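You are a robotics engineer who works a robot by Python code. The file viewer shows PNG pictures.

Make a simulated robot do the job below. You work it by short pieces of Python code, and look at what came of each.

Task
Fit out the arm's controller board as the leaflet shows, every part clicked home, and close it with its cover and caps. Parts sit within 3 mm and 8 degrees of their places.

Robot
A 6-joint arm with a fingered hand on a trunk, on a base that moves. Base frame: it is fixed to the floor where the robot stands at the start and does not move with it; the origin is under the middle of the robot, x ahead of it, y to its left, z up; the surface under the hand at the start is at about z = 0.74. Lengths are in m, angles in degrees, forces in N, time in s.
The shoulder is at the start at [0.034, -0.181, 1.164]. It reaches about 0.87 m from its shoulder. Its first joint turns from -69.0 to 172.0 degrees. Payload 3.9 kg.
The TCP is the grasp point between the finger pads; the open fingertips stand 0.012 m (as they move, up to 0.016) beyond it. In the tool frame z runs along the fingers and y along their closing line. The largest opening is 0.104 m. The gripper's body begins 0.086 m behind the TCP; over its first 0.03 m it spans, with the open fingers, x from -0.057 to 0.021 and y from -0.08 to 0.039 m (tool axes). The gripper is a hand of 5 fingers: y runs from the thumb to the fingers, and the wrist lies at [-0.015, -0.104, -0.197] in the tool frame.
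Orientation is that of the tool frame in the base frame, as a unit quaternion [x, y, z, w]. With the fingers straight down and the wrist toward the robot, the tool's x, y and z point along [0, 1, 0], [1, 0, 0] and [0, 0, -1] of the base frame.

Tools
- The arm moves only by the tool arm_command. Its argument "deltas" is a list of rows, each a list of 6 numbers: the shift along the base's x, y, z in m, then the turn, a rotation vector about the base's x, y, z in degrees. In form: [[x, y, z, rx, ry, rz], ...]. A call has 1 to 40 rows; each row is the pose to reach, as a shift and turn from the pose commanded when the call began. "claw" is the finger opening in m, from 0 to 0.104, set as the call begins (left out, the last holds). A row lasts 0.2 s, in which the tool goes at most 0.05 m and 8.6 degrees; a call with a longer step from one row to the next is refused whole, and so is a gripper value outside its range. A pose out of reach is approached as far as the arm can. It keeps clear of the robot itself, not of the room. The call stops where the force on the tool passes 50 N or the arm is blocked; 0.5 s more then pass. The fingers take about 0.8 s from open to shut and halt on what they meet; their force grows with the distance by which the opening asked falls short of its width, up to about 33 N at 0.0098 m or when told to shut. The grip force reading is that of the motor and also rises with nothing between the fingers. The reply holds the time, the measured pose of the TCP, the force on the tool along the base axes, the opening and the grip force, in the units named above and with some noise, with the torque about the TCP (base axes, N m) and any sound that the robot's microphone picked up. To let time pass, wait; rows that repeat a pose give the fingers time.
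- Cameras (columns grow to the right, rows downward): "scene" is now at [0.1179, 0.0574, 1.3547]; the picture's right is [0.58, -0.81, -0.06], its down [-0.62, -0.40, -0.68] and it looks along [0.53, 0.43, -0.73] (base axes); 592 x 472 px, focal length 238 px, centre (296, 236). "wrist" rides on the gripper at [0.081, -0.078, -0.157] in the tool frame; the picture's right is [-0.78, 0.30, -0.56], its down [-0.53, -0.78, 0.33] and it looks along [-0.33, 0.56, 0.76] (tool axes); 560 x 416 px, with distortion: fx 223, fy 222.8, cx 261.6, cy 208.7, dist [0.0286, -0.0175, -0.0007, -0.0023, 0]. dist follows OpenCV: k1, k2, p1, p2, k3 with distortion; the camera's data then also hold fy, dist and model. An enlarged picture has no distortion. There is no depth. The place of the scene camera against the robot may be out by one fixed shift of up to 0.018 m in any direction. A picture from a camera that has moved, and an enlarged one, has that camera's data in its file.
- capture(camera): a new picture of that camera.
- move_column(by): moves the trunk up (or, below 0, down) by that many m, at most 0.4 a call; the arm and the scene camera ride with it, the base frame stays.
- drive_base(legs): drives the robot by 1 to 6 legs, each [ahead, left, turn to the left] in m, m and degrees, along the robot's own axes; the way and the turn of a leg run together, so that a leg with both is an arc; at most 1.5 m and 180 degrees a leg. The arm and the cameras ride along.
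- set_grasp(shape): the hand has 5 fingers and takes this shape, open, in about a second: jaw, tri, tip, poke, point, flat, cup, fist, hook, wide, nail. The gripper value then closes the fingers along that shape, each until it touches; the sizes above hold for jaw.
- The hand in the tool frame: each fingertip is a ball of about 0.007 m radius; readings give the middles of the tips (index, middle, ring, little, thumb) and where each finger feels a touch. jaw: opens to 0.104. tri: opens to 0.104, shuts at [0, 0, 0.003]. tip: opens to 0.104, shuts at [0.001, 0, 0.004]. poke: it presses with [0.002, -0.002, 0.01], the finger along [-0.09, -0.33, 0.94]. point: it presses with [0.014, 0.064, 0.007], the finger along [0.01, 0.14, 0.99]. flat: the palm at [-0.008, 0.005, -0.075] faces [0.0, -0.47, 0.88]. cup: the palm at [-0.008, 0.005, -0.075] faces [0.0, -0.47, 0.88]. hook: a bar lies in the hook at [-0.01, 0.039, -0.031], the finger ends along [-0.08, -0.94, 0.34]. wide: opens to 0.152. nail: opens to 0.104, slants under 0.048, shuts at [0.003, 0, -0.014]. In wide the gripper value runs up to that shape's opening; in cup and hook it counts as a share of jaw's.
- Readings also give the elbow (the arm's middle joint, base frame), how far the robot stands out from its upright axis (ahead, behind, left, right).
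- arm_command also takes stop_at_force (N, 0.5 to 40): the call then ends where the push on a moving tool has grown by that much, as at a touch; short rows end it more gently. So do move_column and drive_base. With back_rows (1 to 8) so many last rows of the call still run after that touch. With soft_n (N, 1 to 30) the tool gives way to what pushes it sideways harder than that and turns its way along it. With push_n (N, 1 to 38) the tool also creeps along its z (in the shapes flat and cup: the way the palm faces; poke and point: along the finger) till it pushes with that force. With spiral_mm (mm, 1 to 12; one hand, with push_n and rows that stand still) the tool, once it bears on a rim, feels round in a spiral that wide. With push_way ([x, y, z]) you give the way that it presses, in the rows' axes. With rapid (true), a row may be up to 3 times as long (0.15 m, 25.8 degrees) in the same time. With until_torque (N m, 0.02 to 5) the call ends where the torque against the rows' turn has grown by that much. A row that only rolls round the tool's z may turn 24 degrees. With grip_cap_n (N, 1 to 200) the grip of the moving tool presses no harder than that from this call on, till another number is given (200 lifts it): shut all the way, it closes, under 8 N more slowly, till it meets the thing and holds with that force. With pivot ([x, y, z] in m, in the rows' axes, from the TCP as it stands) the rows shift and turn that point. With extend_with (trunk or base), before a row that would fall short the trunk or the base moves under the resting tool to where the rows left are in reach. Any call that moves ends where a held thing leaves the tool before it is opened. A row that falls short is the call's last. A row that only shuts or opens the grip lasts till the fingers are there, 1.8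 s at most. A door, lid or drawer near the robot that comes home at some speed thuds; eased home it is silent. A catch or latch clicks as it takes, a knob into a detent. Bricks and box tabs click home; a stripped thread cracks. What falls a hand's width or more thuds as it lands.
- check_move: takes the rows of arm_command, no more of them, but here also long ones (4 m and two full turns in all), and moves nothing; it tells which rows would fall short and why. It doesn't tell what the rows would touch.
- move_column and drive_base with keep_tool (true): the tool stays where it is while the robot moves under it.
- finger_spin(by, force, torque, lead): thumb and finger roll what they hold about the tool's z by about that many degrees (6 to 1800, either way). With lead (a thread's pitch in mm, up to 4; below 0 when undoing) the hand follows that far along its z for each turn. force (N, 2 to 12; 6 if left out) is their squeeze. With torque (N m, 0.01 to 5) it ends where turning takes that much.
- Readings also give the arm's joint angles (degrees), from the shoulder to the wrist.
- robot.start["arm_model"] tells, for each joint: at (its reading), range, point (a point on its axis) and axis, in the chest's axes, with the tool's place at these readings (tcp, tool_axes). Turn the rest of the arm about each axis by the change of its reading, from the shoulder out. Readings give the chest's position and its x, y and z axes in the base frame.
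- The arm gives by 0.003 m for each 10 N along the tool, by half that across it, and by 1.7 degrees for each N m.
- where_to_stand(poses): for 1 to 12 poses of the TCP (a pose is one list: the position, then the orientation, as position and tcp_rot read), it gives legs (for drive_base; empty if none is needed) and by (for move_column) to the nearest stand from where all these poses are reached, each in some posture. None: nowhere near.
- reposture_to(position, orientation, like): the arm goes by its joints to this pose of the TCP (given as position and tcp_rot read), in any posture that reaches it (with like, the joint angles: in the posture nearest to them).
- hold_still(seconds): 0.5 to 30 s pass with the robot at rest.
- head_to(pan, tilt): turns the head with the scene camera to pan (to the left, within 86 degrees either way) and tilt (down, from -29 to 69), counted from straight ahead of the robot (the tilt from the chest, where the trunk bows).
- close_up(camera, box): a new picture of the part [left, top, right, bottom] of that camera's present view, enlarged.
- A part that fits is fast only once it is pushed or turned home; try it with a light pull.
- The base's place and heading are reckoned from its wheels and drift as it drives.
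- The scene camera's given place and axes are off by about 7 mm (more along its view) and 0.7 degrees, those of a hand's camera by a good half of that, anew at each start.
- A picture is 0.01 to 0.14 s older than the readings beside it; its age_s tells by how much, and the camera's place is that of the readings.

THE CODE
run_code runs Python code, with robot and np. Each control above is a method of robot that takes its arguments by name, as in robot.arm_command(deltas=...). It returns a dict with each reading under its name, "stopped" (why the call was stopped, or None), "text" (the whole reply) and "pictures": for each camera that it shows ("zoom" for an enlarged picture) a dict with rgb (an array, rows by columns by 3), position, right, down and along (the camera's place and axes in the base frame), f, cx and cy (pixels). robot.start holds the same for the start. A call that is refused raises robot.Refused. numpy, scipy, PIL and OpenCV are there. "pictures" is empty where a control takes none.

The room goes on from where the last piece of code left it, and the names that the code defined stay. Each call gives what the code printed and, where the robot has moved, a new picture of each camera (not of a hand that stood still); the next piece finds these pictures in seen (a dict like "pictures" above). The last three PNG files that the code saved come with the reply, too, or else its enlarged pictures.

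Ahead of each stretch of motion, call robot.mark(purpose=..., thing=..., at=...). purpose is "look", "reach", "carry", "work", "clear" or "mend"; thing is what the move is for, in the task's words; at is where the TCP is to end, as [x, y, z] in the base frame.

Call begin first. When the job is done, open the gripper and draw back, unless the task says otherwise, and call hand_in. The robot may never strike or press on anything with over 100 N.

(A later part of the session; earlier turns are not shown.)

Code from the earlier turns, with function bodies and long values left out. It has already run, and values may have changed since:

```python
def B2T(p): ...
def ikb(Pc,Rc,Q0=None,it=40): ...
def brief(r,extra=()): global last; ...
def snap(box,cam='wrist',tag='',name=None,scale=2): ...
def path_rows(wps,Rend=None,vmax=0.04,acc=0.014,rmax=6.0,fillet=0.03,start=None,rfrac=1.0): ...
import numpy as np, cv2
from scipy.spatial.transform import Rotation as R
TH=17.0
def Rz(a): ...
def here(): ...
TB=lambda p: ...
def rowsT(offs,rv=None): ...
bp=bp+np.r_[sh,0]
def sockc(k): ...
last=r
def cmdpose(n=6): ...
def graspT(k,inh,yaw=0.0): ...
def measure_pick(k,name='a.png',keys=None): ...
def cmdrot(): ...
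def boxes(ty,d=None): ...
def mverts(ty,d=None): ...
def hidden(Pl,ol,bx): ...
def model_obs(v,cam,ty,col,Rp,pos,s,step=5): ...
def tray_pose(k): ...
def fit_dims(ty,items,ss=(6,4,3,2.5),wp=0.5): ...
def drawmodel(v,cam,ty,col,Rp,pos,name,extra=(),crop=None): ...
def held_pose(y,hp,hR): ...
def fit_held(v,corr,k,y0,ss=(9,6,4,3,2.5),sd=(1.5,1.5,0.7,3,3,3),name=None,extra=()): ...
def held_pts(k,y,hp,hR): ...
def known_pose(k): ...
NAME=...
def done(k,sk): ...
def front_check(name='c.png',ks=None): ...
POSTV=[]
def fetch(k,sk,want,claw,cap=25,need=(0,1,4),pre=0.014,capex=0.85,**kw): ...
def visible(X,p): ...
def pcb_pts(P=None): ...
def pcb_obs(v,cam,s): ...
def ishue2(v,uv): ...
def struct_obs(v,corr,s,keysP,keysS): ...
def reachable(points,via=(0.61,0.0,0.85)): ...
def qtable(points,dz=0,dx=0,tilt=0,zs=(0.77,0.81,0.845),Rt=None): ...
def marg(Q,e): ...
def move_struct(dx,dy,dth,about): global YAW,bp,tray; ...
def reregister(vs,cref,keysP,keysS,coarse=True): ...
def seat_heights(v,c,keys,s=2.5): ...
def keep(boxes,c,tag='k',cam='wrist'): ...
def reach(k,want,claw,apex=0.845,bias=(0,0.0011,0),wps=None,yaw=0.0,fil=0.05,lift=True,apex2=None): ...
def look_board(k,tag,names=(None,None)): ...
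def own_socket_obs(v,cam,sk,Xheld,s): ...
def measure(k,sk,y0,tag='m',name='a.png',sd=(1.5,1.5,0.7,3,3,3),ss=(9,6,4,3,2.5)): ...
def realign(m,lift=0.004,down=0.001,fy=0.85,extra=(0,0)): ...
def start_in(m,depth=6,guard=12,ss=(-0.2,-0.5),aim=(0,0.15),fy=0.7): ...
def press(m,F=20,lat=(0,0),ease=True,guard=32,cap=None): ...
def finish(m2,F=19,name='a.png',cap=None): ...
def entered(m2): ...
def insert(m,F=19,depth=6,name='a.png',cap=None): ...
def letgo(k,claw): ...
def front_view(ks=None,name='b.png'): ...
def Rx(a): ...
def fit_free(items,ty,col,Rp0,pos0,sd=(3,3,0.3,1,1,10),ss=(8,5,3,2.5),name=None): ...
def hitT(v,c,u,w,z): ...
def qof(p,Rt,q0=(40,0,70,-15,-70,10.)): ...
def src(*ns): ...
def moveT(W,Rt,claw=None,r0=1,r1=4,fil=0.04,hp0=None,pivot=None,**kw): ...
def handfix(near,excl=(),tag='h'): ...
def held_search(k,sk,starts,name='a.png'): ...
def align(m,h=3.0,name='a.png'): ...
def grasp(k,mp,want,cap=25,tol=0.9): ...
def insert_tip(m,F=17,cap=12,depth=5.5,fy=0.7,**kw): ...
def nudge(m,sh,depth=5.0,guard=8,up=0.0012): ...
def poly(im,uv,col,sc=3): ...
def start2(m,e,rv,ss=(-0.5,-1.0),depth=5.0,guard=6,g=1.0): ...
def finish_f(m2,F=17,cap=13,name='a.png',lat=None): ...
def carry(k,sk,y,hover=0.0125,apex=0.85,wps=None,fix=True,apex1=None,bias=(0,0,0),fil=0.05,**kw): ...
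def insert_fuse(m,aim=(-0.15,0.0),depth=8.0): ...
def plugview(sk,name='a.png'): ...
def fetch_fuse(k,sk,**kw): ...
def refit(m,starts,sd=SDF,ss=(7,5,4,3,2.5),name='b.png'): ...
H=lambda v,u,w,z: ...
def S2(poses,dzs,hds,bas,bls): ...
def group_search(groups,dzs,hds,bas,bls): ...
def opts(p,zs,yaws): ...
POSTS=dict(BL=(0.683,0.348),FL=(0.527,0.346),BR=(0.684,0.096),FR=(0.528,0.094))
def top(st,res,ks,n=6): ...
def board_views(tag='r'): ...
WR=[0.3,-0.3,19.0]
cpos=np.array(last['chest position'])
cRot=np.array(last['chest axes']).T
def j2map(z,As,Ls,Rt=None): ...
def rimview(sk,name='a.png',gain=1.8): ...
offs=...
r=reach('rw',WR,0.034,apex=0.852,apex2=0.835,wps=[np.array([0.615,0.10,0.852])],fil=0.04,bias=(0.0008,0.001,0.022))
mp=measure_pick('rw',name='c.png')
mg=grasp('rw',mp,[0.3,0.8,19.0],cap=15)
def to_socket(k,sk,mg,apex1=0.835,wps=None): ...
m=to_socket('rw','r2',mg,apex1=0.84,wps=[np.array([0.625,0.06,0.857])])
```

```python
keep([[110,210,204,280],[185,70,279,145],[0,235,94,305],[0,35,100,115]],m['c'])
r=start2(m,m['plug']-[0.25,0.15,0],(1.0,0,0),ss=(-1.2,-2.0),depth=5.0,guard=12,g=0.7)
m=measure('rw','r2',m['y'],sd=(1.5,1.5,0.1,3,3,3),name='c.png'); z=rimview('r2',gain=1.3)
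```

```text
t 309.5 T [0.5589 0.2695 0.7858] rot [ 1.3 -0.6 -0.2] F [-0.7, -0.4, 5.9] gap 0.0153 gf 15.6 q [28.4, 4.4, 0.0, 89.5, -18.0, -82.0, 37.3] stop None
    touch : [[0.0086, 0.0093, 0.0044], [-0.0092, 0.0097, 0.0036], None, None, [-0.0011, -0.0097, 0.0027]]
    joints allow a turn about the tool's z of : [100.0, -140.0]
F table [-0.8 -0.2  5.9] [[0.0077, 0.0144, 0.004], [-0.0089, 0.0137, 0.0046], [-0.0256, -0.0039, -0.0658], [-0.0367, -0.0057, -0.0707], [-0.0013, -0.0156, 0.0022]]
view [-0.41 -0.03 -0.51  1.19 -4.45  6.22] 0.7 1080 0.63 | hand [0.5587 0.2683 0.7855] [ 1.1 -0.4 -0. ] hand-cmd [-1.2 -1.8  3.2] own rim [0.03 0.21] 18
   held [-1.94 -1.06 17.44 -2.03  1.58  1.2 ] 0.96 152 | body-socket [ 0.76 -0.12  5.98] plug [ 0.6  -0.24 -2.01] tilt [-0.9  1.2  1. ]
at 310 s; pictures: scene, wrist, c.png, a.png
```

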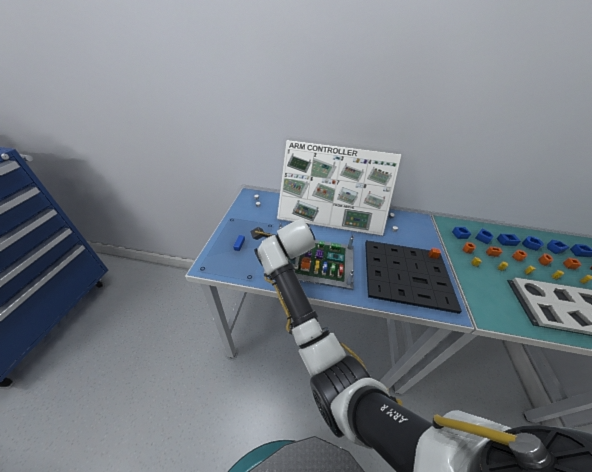

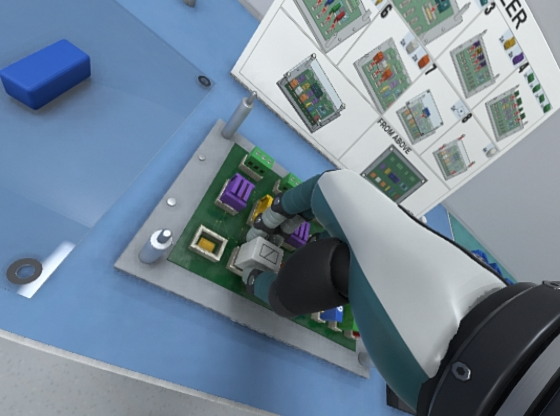

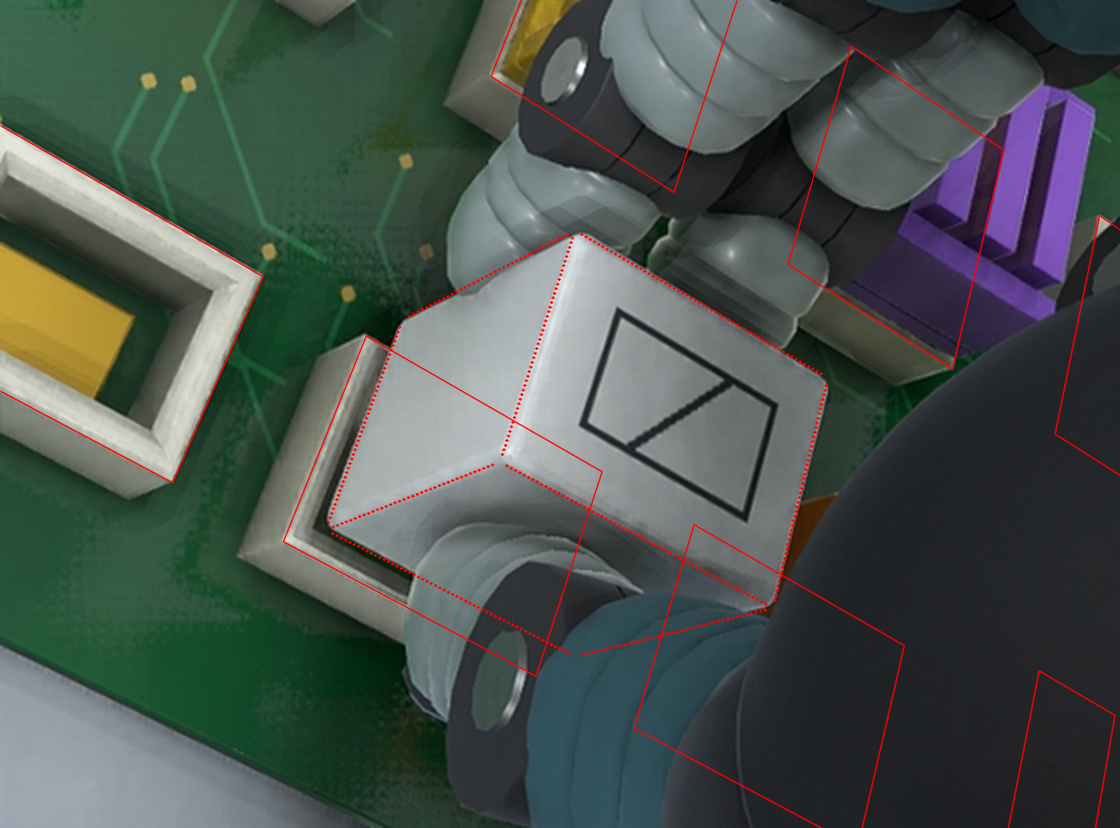

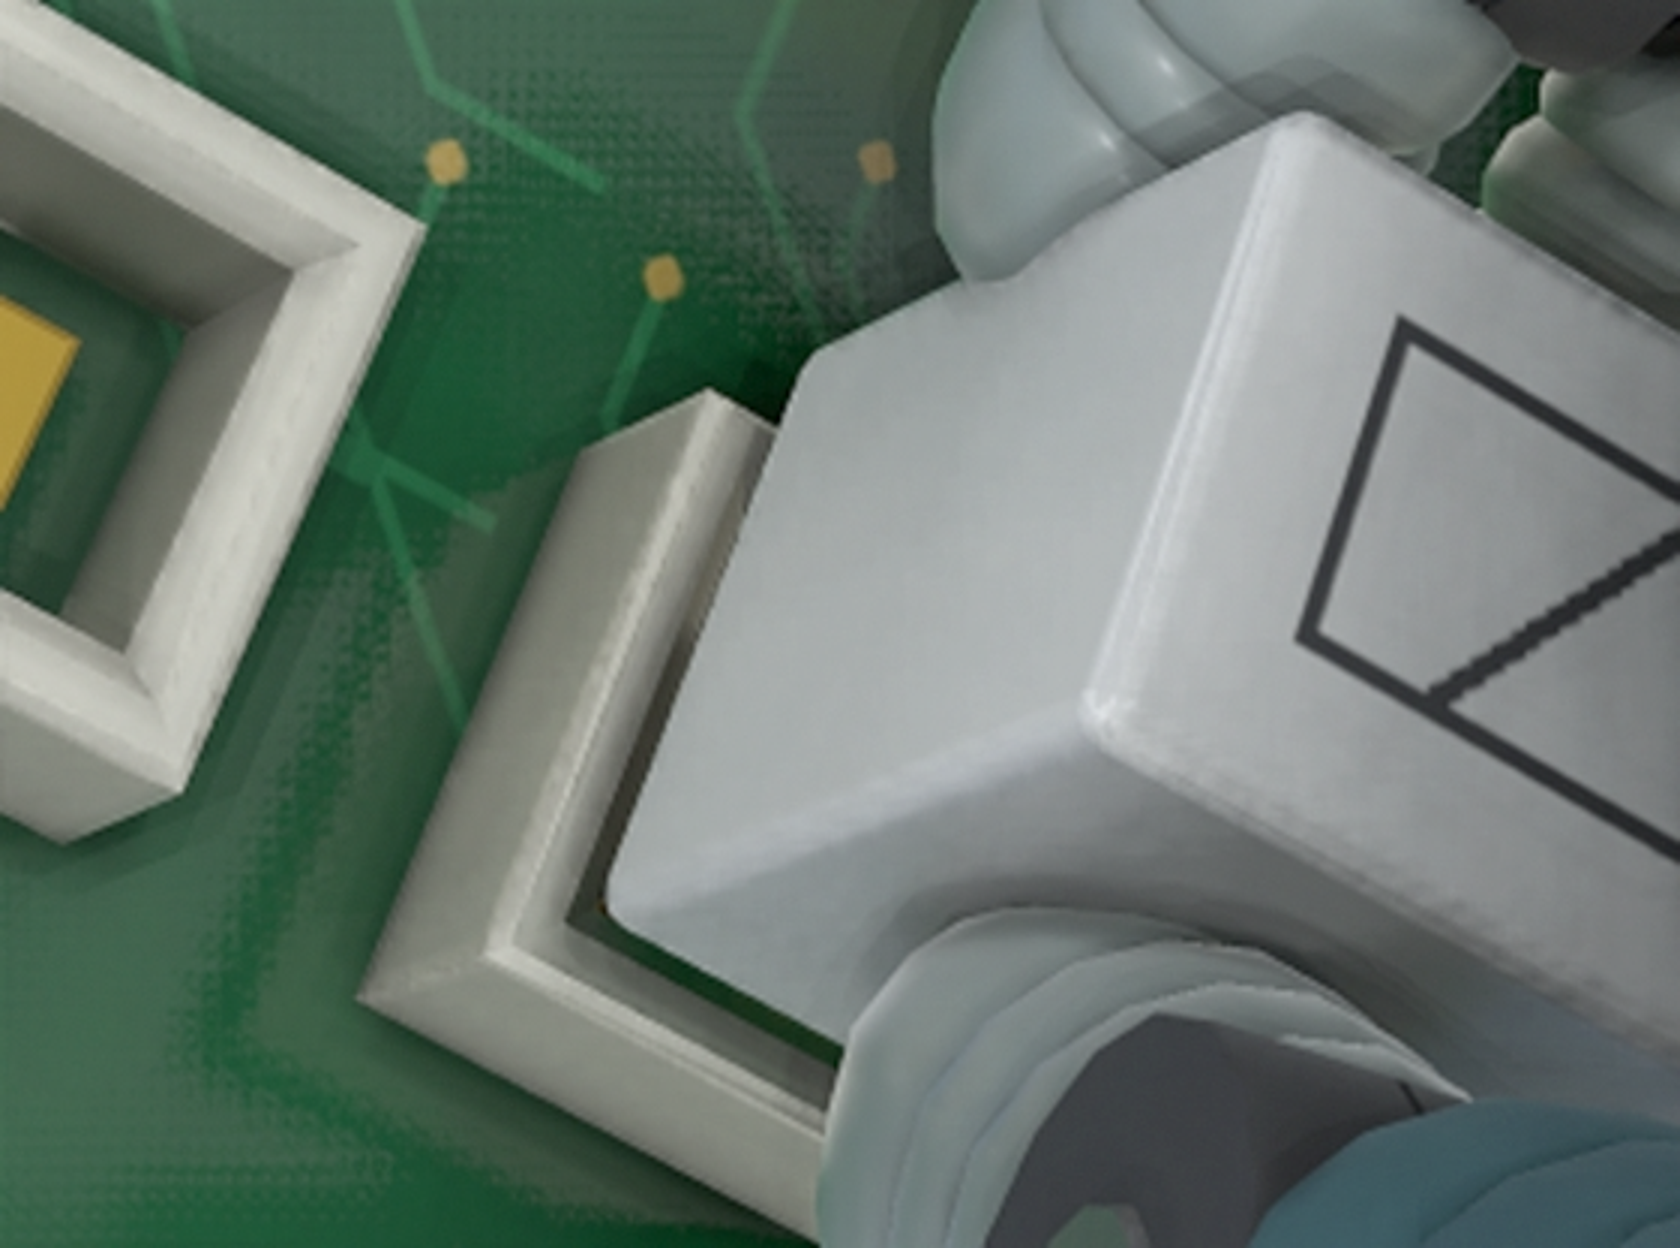

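```python
def press_relay(m,pre=(-1.4,0.0),rv=(0.3,-0.5,-0.7)):
    robot.mark(purpose='work',thing=NAME[m['k']]+', press it home',at=[float(x) for x in TB(m['hp']-m['err']*1e-3)])
    p=np.r_[pre,0]; z0=-(12.0+(5.9-B2T(last['force'])[2])*0.6)
    o=[p*0.6+[0,0,1.0],p+[0,0,0.5],p*0.9+[0,-0.1,-2.5],p*0.8+[-0.1,-0.4,z0*0.45],p*0.8+[-0.3,-0.8,z0*0.68],p*0.8+[-0.5,-1.2,z0*0.88],p*0.8+[-0.6,-1.4,z0],p*0.8+[-0.6,-1.4,z0]]
    o+=[o[-1]+np.array([1.0,1.0,7.4])*f for f in (0.4,0.8,1.0)]
    r=robot.arm_command(deltas=rowsT(np.array(o)*1e-3,rv=list(rv)),grip_cap_n=20,stop_at_force=27); brief(r); print('F table',B2T(r['force']).round(1),r['fingertips'])
    m3=measure(m['k'],m['sk'],m['y']-[0,0,0.7,0,0,0],sd=(1.5,1.5,0.3,3,3,3),name='c.png'); z=rimview(m['sk'],gain=1.3)
    ok='snap' in str(r.get('heard')); print('HOME' if ok else 'NO SNAP'); return m3,ok
m,ok=press_relay(m)
```

```text
t 312.0 T [0.5605 0.2692 0.7795] rot [ 2.  -1.2 -0.7] F [-0.5, -2.4, 2.7] gap 0.0152 gf 19.8 q [27.5, 4.3, 0.0, 89.3, -18.4, -80.5, 38.5] stop None
    touch : [[0.0081, 0.0088, 0.0034], [-0.0085, 0.0097, 0.0026], None, None, [-0.001, -0.0108, 0.0026]]
    joints allow a turn about the tool's z of : [100.0, -140.0]
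    heard : snap
F table [-1.2 -2.1  2.7] [[0.0082, 0.0129, 0.0039], [-0.0089, 0.0142, 0.0033], [-0.0256, -0.0039, -0.0658], [-0.0367, -0.0057, -0.0707], [-0.0013, -0.0156, 0.0022]]
view [-0.39  0.09 -0.47 -0.24 -3.66  5.74] 0.79 1059 0.58 | hand [0.5585 0.2679 0.779 ] [ 1.7 -1.  -0.6] hand-cmd [-0.7 -1.8  1.1] own rim [0. 0.] 0
   held [-1.66 -1.82 16.49 -2.35  1.93  2.01] 0.67 154 | body-socket [-0.02 -0.1   0.38] plug [-0.14 -0.2  -7.62] tilt [-0.7  0.9  1.2]
HOME
at 312 s; pictures: scene, wrist, c.png, a.png
```

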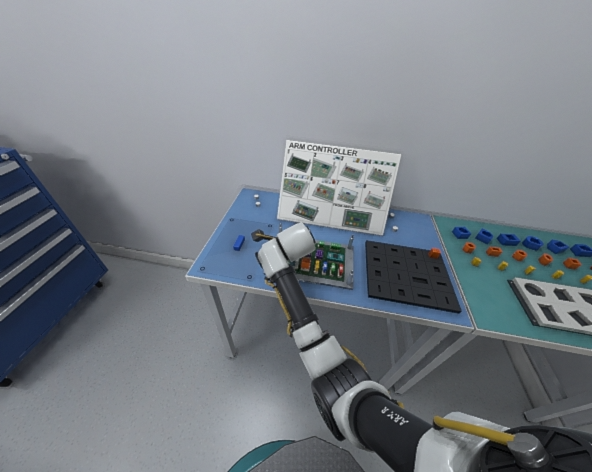

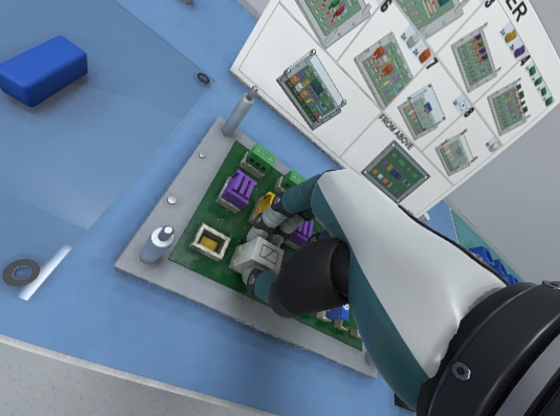

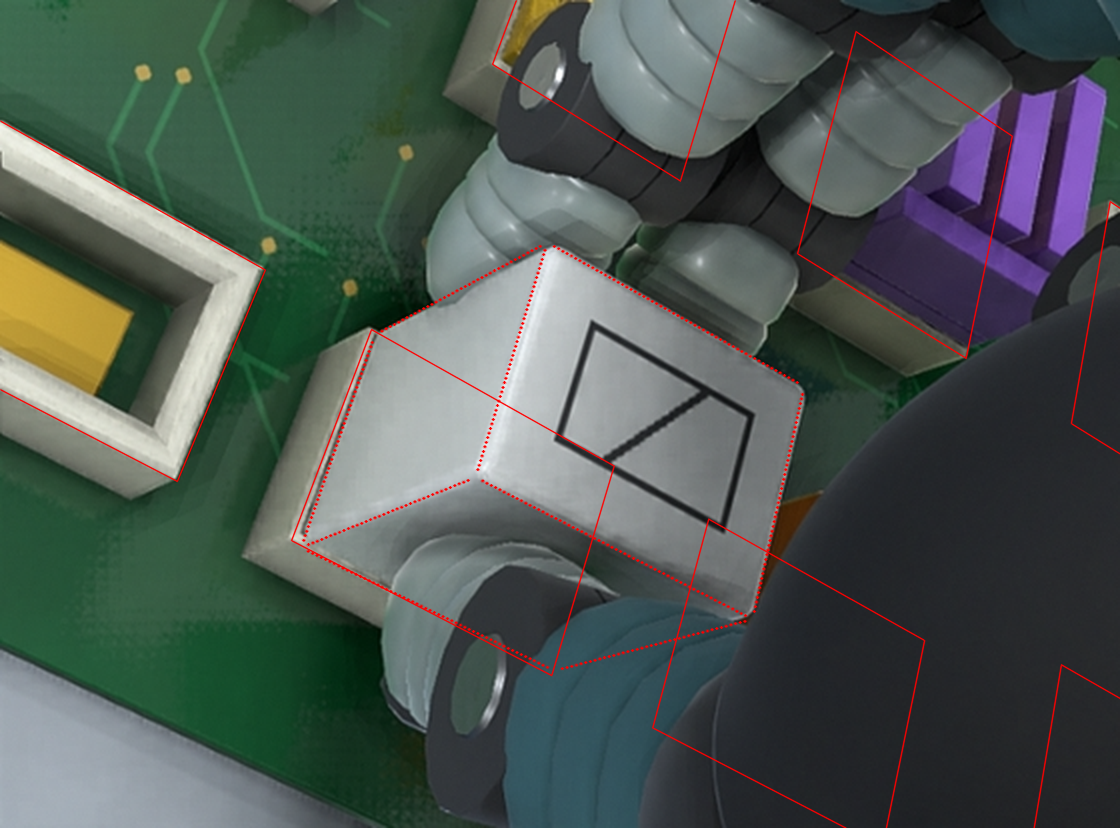

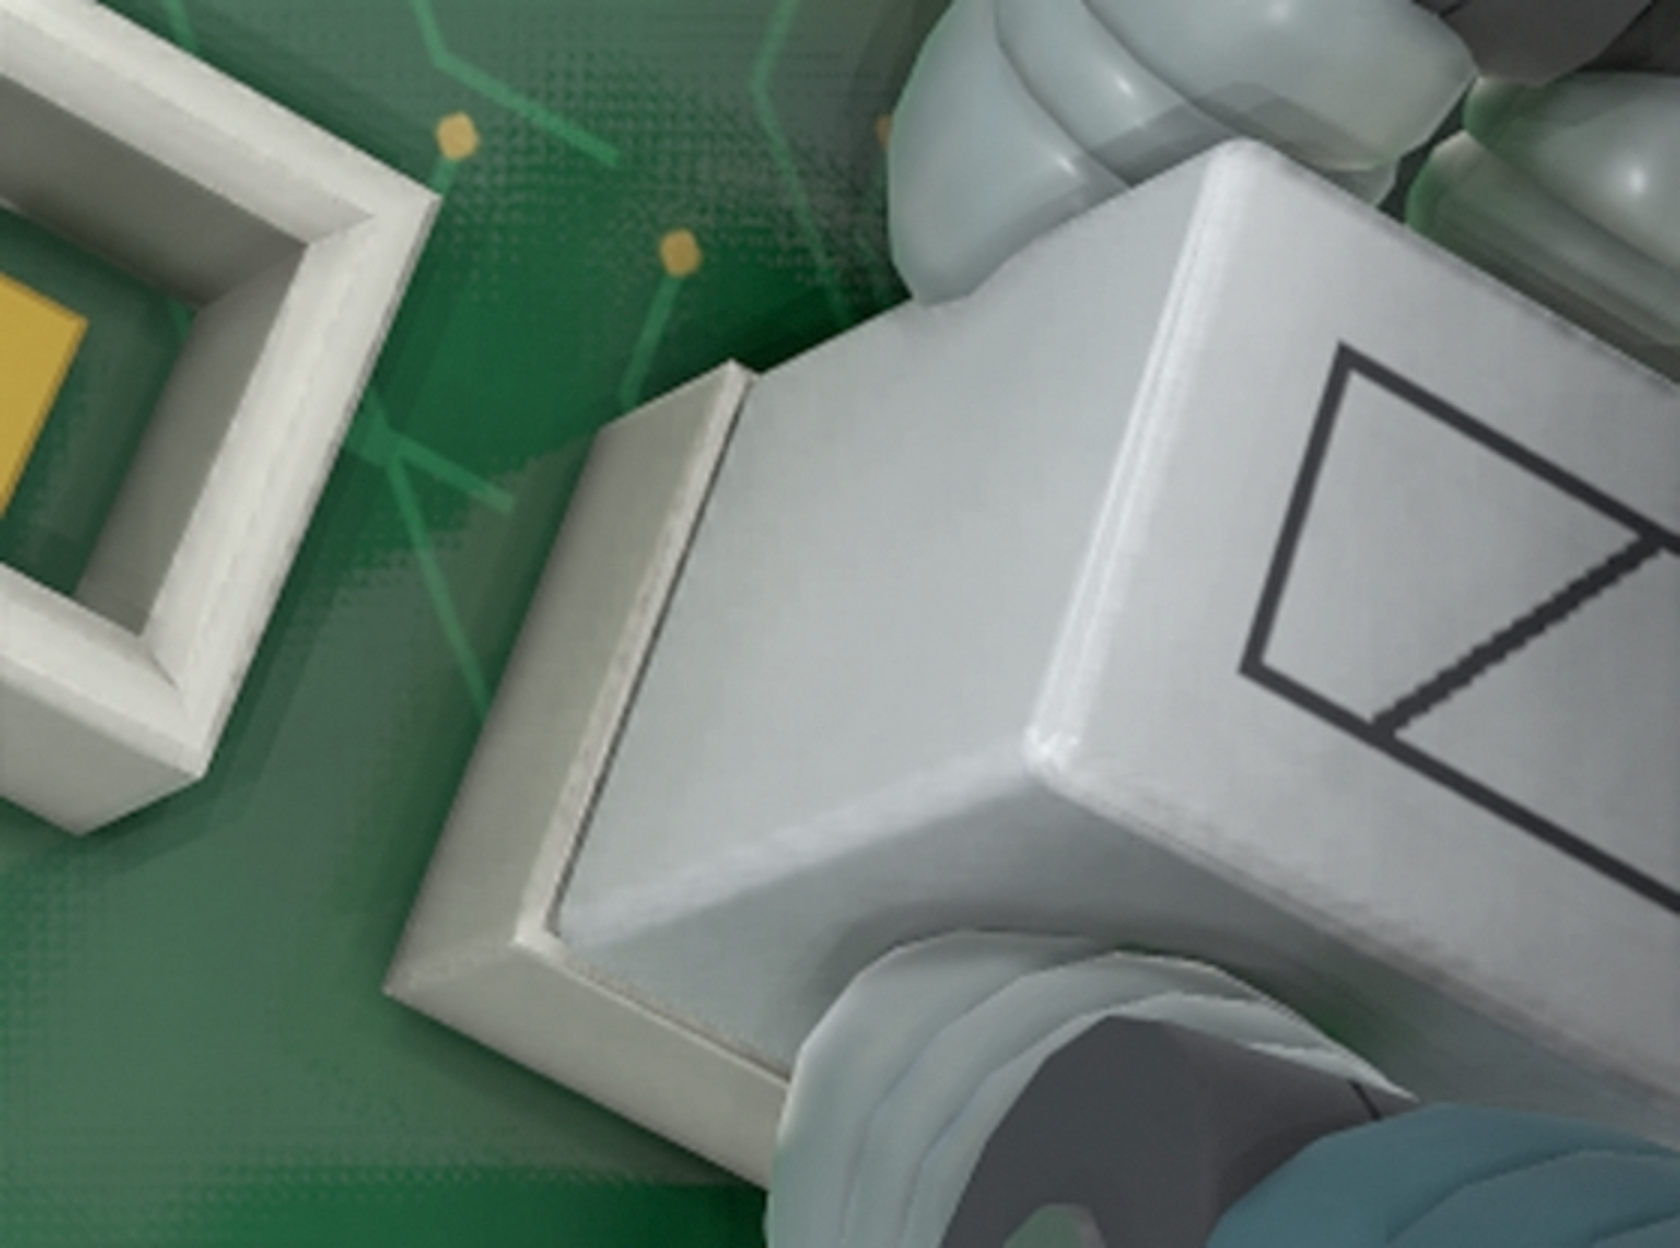

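```python
def pathq(rows):
    """joint angles along rows (my own model), from the present joints"""
    global cpos,cRot
    cpos=np.array(last['chest position']); cRot=np.array(last['chest axes']).T
    p0=TB(cmdpose()[0]); R0=Rz(TH)@cmdrot(); q=np.array(last['joint angles'])[[0,1,3,4,5,6]][None].astype(float); out=[];mg_=[]
    for row in rows:
        q,e,_=ikb(np.array([cRot.T@(p0+row[:3]-cpos)]),np.array([cRot.T@R.from_rotvec(np.radians(row[3:])).as_matrix()@R0]),q,it=15); out.append(q[0].copy()); mg_.append(marg(q,e)[0])
    out=np.array(out); print('q min',out.min(0).round(0),'max',out.max(0).round(0),'step',np.abs(np.diff(out,axis=0)).max(0).round(0),'margin',np.round(mg_,0)); return min(mg_)
r=letgo('rw',0.031); done('rw','r2')
assert not last.get('touch') or not any(last['touch'])
g,Rg=graspT('ro2',WR); h=g+[0.001,0.001,0.022]; cp_=cmdpose()[0]
W=[np.r_[cp_[:2],0.852],[0.635,0.10,0.852],[0.715,-0.02,0.84],np.r_[h[0]+0.008,h[1]+0.02,0.817],h]
rows=path_rows([TB(w) for w in W],Rz(TH)@Rg,start=(TB(cp_),Rz(TH)@cmdrot()),fillet=[0.04]*5)
assert pathq(rows)>6
robot.mark(purpose='reach',thing='orange relay in the tray',at=[float(x) for x in TB(g)])
r=moveT(W,Rg,r0=2,r1=3,fil=0.04,claw=0.034)
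mp=measure_pick('ro2',name='c.png')
v=front_view(['r1','r3','f4','mc'],name='b.png')
```

```text
t 314.1 T [0.5608 0.2691 0.7796] rot [ 2.1 -1.  -0.9] F [-0.6, 0.3, -0.4] gap 0.0327 gf 0.1 q [27.5, 4.4, 0.0, 89.6, -18.3, -80.7, 38.5] stop None
    mean force : [-0.19, -0.31, 0.45]
    joints allow a turn about the tool's z of : [100.0, -140.0]
[[0.0078, 0.0215, 0.0041], [-0.0088, 0.023, 0.0038], [-0.0246, -0.0075, -0.0554], [-0.0361, -0.0075, -0.0628], [0.0004, -0.0242, 0.0029]]
q min [ 19.   5.  50. -18. -92.   5.] max [ 32.  64.  98.  57. -48.  40.] step [3. 7. 7. 7. 5. 7.] margin [17. 17. 20. 23. 24. 26. 29. 28. 25. 22. 21. 19. 16. 14. 12. 11. 11. 11.]
18 rows
t 318.9 T [ 0.7106 -0.1998  0.7954] rot [-0.2  0.   0.1] F [0.0, 0.0, 0.4] gap 0.0347 gf 0.1 q [15.9, 65.2, 0.0, 53.5, 57.8, -47.7, 9.1] stop None
    joints allow a turn about the tool's z of : [60.0, -10.0]
view [-0.43 -0.23  0.    1.31 -4.89  5.13] 0.57 111 0.76 | hand [ 0.7105 -0.2017  0.7953] [-0.1  0.1 -0. ] part in tool [-0.89 -1.71 40.15] hand-cmd [ 0.5 -0.1 -1. ]
at 319 s; pictures: scene, wrist, c.png, b.png
```

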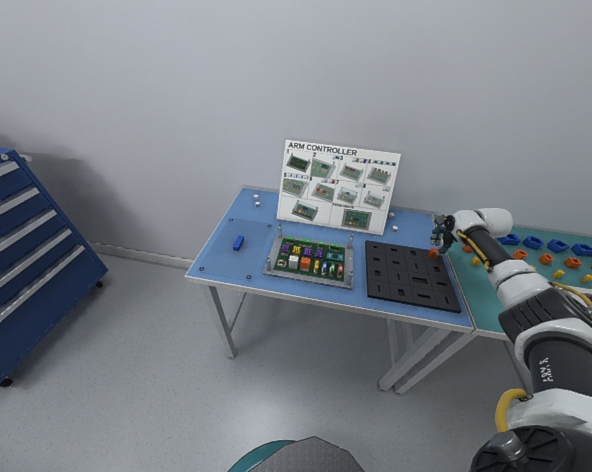

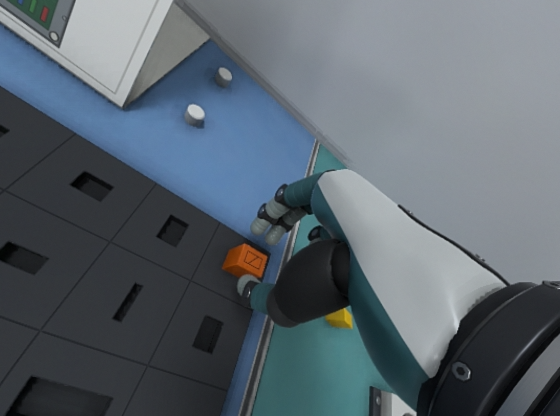

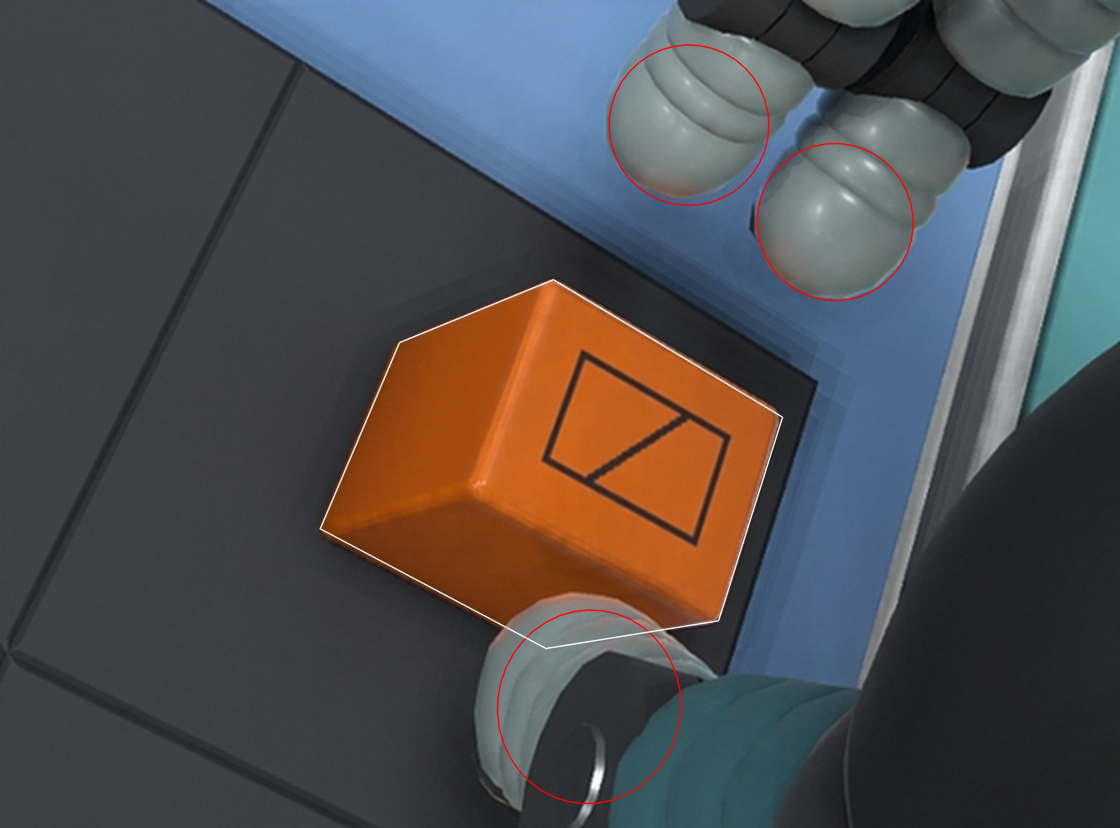

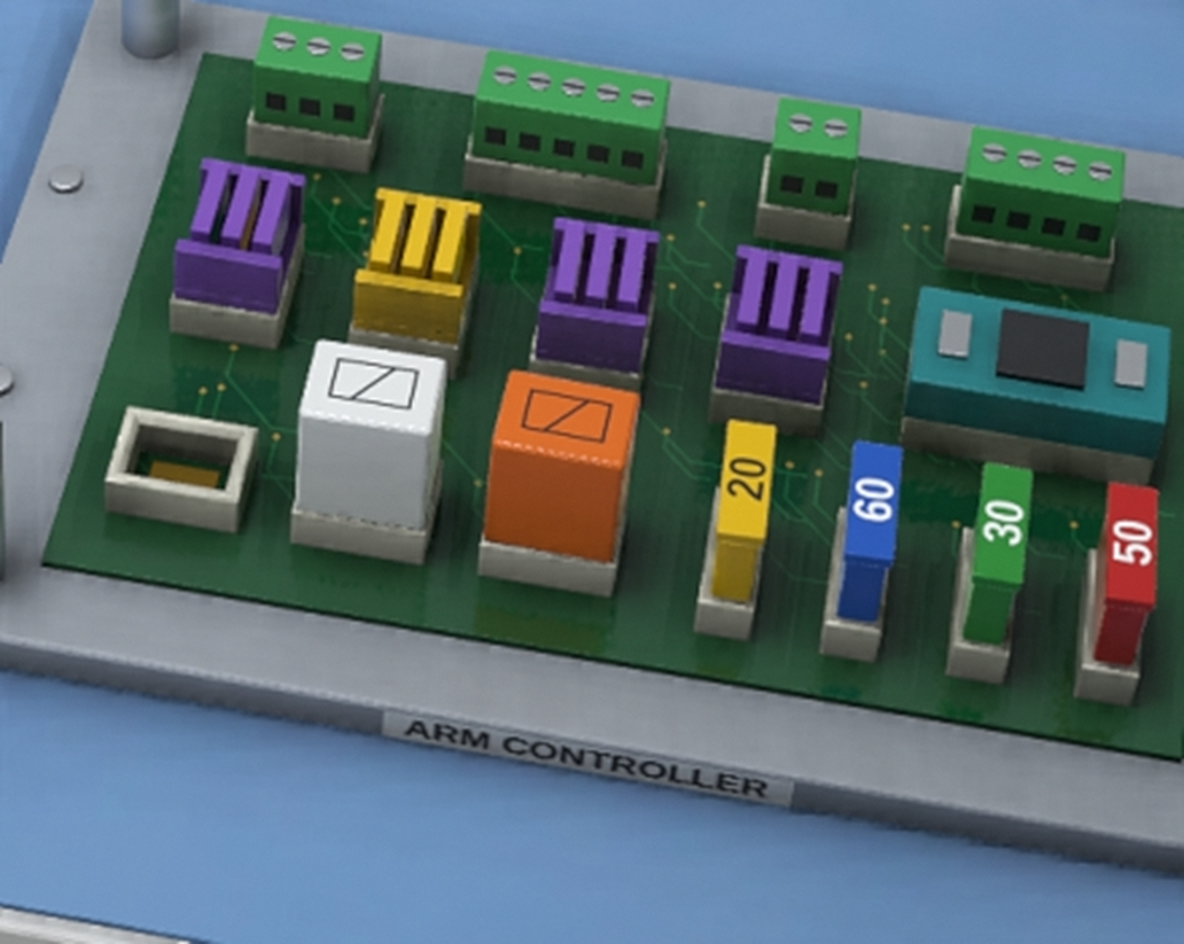

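```python
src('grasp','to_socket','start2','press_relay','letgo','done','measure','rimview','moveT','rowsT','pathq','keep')
print(here()); print(mp)
```

```text
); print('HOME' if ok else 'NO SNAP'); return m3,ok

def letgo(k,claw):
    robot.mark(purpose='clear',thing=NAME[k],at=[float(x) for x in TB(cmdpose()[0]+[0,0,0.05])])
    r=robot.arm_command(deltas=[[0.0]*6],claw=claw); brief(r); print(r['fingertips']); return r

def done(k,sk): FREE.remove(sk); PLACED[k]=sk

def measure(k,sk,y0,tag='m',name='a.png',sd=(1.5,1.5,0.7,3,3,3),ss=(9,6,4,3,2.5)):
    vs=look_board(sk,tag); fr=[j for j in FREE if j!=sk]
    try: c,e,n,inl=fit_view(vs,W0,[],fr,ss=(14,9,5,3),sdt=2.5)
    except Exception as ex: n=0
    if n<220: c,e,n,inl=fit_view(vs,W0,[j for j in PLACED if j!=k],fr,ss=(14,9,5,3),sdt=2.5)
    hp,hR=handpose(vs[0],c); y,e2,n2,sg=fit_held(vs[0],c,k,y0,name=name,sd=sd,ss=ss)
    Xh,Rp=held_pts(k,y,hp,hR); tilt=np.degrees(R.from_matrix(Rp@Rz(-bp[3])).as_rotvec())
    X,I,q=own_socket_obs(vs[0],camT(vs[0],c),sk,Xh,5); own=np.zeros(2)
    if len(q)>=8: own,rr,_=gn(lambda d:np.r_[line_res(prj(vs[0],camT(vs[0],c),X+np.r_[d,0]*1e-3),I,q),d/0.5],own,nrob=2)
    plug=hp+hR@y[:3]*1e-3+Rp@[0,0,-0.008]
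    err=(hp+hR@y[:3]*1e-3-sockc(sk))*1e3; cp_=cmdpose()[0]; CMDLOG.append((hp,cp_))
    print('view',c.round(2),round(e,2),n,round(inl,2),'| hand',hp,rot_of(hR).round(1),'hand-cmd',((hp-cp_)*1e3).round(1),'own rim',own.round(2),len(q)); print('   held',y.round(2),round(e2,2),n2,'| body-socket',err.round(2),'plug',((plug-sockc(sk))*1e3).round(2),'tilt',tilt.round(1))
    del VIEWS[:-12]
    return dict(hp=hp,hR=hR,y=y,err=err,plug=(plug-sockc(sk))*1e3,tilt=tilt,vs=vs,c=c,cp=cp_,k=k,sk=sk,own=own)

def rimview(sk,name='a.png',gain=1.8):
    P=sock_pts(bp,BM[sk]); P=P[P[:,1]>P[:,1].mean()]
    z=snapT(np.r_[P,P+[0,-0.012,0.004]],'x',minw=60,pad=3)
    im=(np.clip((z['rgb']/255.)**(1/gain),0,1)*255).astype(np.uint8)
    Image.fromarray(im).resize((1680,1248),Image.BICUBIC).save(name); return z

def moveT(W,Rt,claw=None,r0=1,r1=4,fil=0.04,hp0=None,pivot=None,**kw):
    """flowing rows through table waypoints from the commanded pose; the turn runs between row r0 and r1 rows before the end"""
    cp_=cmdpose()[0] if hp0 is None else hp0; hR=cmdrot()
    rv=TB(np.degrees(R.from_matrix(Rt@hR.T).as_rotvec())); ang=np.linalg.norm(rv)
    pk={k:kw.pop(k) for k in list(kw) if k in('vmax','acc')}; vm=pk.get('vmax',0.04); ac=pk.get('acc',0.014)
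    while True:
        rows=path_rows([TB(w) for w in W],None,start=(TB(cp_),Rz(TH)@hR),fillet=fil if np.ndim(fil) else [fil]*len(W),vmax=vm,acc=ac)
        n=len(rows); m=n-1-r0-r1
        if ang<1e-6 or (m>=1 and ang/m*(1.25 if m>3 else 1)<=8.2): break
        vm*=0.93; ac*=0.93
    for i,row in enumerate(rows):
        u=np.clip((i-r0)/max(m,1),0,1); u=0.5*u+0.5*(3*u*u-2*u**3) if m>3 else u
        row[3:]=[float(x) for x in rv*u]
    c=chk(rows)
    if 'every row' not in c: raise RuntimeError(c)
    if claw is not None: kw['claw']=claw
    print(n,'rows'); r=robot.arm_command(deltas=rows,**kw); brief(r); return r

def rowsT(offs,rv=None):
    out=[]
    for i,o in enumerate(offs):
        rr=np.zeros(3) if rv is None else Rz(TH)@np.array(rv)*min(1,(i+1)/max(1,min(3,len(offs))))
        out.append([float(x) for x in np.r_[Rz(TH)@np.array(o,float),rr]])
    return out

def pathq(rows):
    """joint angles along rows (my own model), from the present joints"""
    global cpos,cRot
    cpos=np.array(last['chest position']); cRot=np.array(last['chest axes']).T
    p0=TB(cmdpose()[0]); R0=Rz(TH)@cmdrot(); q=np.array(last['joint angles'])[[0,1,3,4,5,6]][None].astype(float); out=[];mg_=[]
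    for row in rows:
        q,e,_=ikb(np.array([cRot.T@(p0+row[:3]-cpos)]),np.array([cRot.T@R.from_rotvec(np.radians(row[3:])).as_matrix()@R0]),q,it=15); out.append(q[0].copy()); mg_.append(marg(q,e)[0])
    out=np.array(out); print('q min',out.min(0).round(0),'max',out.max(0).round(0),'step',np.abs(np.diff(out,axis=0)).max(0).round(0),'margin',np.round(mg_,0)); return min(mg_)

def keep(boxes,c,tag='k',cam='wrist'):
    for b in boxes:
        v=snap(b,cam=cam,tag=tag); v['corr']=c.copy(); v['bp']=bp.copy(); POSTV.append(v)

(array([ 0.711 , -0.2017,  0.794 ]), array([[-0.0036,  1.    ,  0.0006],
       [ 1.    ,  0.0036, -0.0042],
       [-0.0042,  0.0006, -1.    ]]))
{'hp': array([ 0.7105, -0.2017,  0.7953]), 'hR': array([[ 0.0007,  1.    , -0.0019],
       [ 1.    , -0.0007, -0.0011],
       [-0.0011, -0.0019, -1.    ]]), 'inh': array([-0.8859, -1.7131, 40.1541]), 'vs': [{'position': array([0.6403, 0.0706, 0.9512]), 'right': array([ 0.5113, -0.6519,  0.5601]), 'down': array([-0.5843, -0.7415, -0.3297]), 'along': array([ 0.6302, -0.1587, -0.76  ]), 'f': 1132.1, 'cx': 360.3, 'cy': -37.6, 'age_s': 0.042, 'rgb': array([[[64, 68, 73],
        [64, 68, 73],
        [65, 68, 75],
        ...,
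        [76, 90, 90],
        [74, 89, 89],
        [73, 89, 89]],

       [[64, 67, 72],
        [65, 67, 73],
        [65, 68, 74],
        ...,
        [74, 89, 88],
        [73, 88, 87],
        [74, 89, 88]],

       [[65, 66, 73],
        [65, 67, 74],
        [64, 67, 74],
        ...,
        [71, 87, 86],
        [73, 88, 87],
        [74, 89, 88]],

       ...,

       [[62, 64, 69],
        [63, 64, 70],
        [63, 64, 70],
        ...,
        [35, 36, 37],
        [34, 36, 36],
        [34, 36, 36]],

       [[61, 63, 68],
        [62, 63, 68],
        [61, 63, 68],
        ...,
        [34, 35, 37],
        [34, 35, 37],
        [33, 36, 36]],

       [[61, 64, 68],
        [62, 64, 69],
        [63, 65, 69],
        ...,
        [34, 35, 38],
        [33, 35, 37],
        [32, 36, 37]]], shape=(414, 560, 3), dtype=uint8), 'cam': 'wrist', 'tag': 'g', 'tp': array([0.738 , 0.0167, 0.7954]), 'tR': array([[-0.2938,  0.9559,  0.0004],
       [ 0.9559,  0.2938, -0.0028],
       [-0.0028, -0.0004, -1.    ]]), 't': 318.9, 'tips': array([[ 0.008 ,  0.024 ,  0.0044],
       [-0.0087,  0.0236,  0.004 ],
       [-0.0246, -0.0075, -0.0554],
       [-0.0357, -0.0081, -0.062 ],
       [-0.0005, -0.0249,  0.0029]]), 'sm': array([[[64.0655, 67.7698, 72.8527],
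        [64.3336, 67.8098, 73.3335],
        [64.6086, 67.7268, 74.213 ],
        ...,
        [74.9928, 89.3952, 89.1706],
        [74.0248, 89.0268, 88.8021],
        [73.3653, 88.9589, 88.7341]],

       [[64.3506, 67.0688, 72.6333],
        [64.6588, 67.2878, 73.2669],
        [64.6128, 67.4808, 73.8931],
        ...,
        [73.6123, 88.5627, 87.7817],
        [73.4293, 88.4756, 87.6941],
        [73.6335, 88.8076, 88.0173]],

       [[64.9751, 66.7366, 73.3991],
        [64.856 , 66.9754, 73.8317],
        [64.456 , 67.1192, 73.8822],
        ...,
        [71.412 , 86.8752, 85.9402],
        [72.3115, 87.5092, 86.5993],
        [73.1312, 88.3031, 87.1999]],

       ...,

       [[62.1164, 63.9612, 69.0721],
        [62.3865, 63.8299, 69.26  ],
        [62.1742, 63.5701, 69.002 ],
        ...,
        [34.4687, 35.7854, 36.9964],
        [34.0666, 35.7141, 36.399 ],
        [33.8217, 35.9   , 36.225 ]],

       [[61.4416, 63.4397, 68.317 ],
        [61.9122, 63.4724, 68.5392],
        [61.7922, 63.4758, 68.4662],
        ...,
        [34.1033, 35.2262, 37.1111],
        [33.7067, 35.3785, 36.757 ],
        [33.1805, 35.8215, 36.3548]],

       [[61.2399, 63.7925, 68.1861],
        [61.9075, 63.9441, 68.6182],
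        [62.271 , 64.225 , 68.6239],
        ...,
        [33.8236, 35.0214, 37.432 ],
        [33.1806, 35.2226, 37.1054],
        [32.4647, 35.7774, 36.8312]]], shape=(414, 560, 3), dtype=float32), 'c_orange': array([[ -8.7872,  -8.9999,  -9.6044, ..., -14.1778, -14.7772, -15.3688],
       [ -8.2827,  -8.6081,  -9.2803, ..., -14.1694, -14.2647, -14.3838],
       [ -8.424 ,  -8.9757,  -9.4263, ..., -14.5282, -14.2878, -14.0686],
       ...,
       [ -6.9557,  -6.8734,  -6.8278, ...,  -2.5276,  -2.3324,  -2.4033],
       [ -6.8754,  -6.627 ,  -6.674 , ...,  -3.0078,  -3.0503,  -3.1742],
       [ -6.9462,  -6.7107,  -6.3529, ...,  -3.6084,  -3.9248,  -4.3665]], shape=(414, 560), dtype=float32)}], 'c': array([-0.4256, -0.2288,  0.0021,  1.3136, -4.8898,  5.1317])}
at 319 s; pictures: none, as the robot has not moved
```

```python
v=snap([0,0,560,416],cam='wrist',tag='k'); v['corr']=mp['c'].copy(); v['bp']=bp.copy(); POSTV.append(v)
mg=grasp('ro2',mp,[-0.3,0.3,19.0],cap=15)
print(last['touch'],last['joint angles'])
```

```text
t 321.9 T [ 0.7078 -0.2025  0.7737] rot [-0.2  0.   0.1] F [0.8, -0.1, 0.1] gap 0.0143 gf 15.4 q [16.9, 63.0, 0.0, 50.9, 56.8, -46.0, 7.2] stop None
    mean force : [0.65, -0.09, 0.27]
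    touch : [[0.0093, 0.0099, 0.0032], [-0.0086, 0.0092, 0.004], None, None, [-0.0002, -0.0101, 0.0037]]
    joints allow a turn about the tool's z of : [60.0, -10.0]
[[0.0093, 0.0147, 0.004], [-0.0092, 0.0136, 0.0045], [-0.0254, -0.0072, -0.06], [-0.036, -0.0081, -0.0669], [0.0001, -0.0148, 0.0028]]
view [-0.19 -0.23 -0.11  2.53 -5.16  8.07] 0.47 103 0.76 | hand [ 0.7098 -0.2029  0.774 ] [-0.1 -0.1  0.2] part in tool [ 0.32 -1.21 18.87] hand-cmd [ 2.3 -0.6 -1.1]
   held fit [ 0.26 -1.06 18.83 -0.12 -0.45  0.38] diff [-0.06  0.15 -0.04 -0.12 -0.45  0.35] 0.33 157
[[0.0093, 0.0099, 0.0032], [-0.0086, 0.0092, 0.004], None, None, [-0.0002, -0.0101, 0.0037]] [16.9, 63.0, 0.0, 50.9, 56.8, -46.0, 7.2]
at 322 s; pictures: scene, wrist, b.png
```

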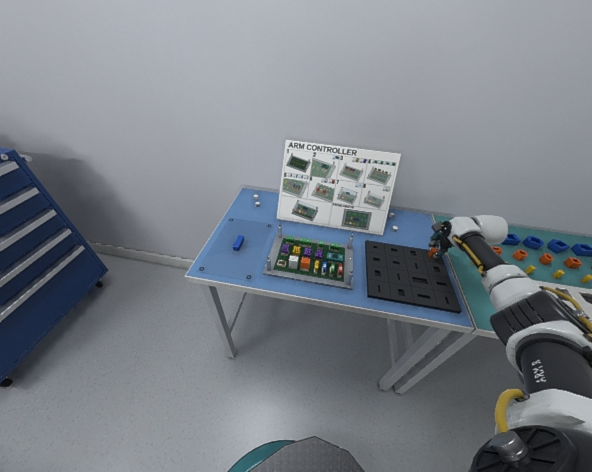

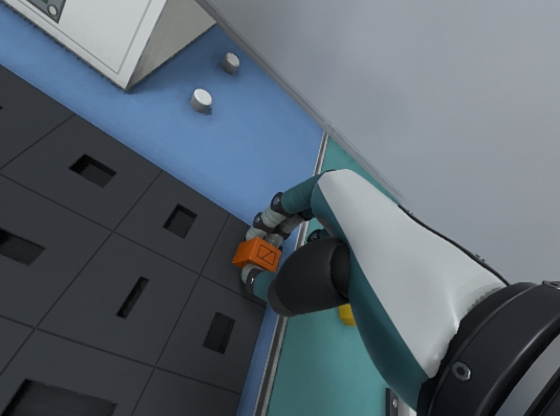

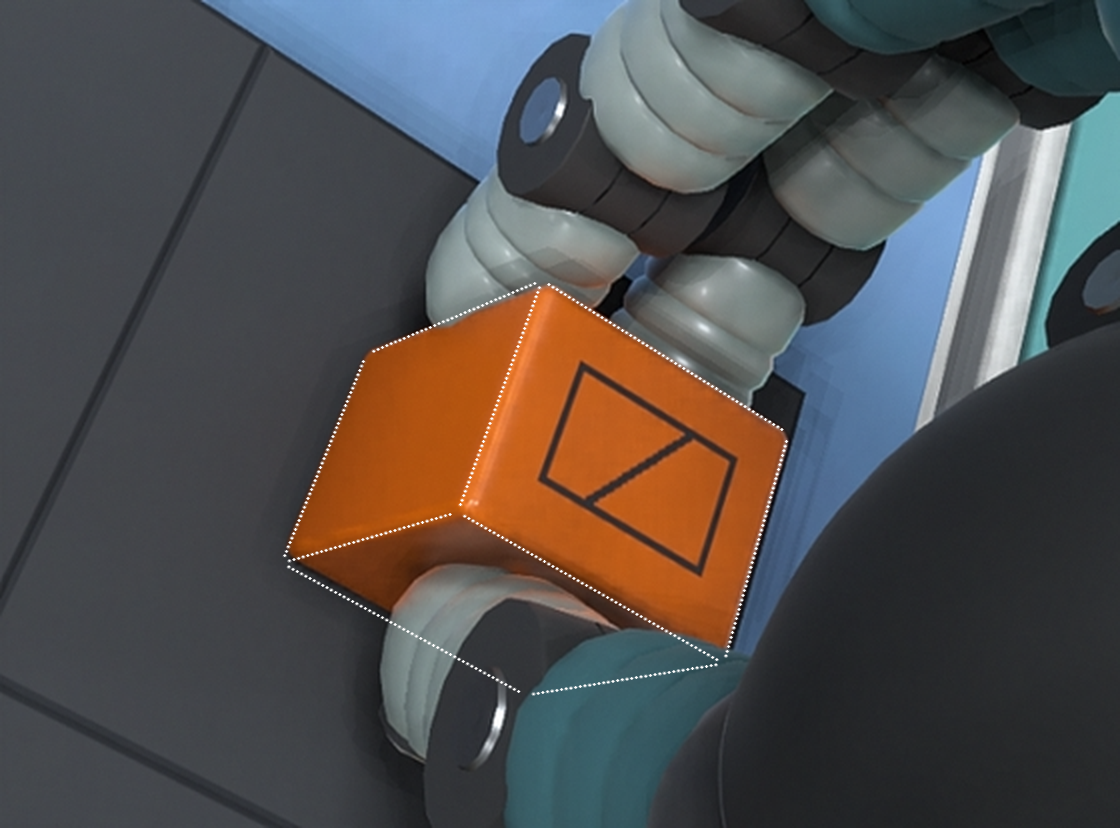

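```python
v=snap([0,0,560,416],cam='wrist',tag='k'); v['corr']=mg['c'].copy(); v['bp']=bp.copy(); POSTV.append(v)
keep([[170,35,270,125]],mg['c'])
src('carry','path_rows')
print(sockc('r1'), {k:(np.array(POSTS[k]) if isinstance(POSTS,dict) else None) for k in POSTS} if isinstance(POSTS,dict) else POSTS)
```

```text
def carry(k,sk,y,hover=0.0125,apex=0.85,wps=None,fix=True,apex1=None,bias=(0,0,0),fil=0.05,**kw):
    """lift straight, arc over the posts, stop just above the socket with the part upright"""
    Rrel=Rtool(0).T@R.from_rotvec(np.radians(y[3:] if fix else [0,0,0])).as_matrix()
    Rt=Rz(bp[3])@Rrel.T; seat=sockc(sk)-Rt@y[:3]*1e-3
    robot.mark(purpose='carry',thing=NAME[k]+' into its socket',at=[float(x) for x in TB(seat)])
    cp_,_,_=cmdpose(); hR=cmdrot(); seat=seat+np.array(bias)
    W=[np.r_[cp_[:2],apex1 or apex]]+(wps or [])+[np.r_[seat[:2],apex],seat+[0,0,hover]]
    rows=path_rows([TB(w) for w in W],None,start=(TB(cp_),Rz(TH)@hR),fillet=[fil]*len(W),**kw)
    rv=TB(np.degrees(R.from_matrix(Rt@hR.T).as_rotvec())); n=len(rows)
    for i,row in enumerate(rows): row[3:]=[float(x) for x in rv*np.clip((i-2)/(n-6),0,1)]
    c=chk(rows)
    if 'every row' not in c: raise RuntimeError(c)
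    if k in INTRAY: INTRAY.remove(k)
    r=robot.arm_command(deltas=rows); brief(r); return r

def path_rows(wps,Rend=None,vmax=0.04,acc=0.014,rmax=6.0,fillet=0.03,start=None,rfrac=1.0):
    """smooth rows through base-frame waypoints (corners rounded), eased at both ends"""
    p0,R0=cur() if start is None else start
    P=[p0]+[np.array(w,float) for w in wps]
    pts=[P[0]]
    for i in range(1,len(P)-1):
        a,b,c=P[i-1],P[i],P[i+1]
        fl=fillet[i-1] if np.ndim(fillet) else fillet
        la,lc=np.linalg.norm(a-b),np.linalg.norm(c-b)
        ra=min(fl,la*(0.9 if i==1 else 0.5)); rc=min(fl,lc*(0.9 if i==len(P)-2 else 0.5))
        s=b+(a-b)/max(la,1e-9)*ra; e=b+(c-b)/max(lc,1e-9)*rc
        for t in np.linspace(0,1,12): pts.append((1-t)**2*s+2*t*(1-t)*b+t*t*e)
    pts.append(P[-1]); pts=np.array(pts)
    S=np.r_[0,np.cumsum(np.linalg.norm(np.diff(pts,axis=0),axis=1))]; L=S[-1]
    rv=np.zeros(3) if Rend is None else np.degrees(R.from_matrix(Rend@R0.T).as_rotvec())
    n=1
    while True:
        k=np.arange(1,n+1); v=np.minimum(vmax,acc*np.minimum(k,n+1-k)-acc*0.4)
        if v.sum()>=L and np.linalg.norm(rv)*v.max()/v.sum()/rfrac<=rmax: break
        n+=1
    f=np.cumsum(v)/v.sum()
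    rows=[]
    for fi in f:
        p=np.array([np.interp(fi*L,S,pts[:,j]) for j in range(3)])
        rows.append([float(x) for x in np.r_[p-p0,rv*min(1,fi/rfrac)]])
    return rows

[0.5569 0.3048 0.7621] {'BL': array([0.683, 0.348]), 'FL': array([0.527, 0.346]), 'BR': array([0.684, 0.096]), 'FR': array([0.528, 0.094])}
at 322 s; pictures: 3261_zoom.png, 3262_zoom.png
```

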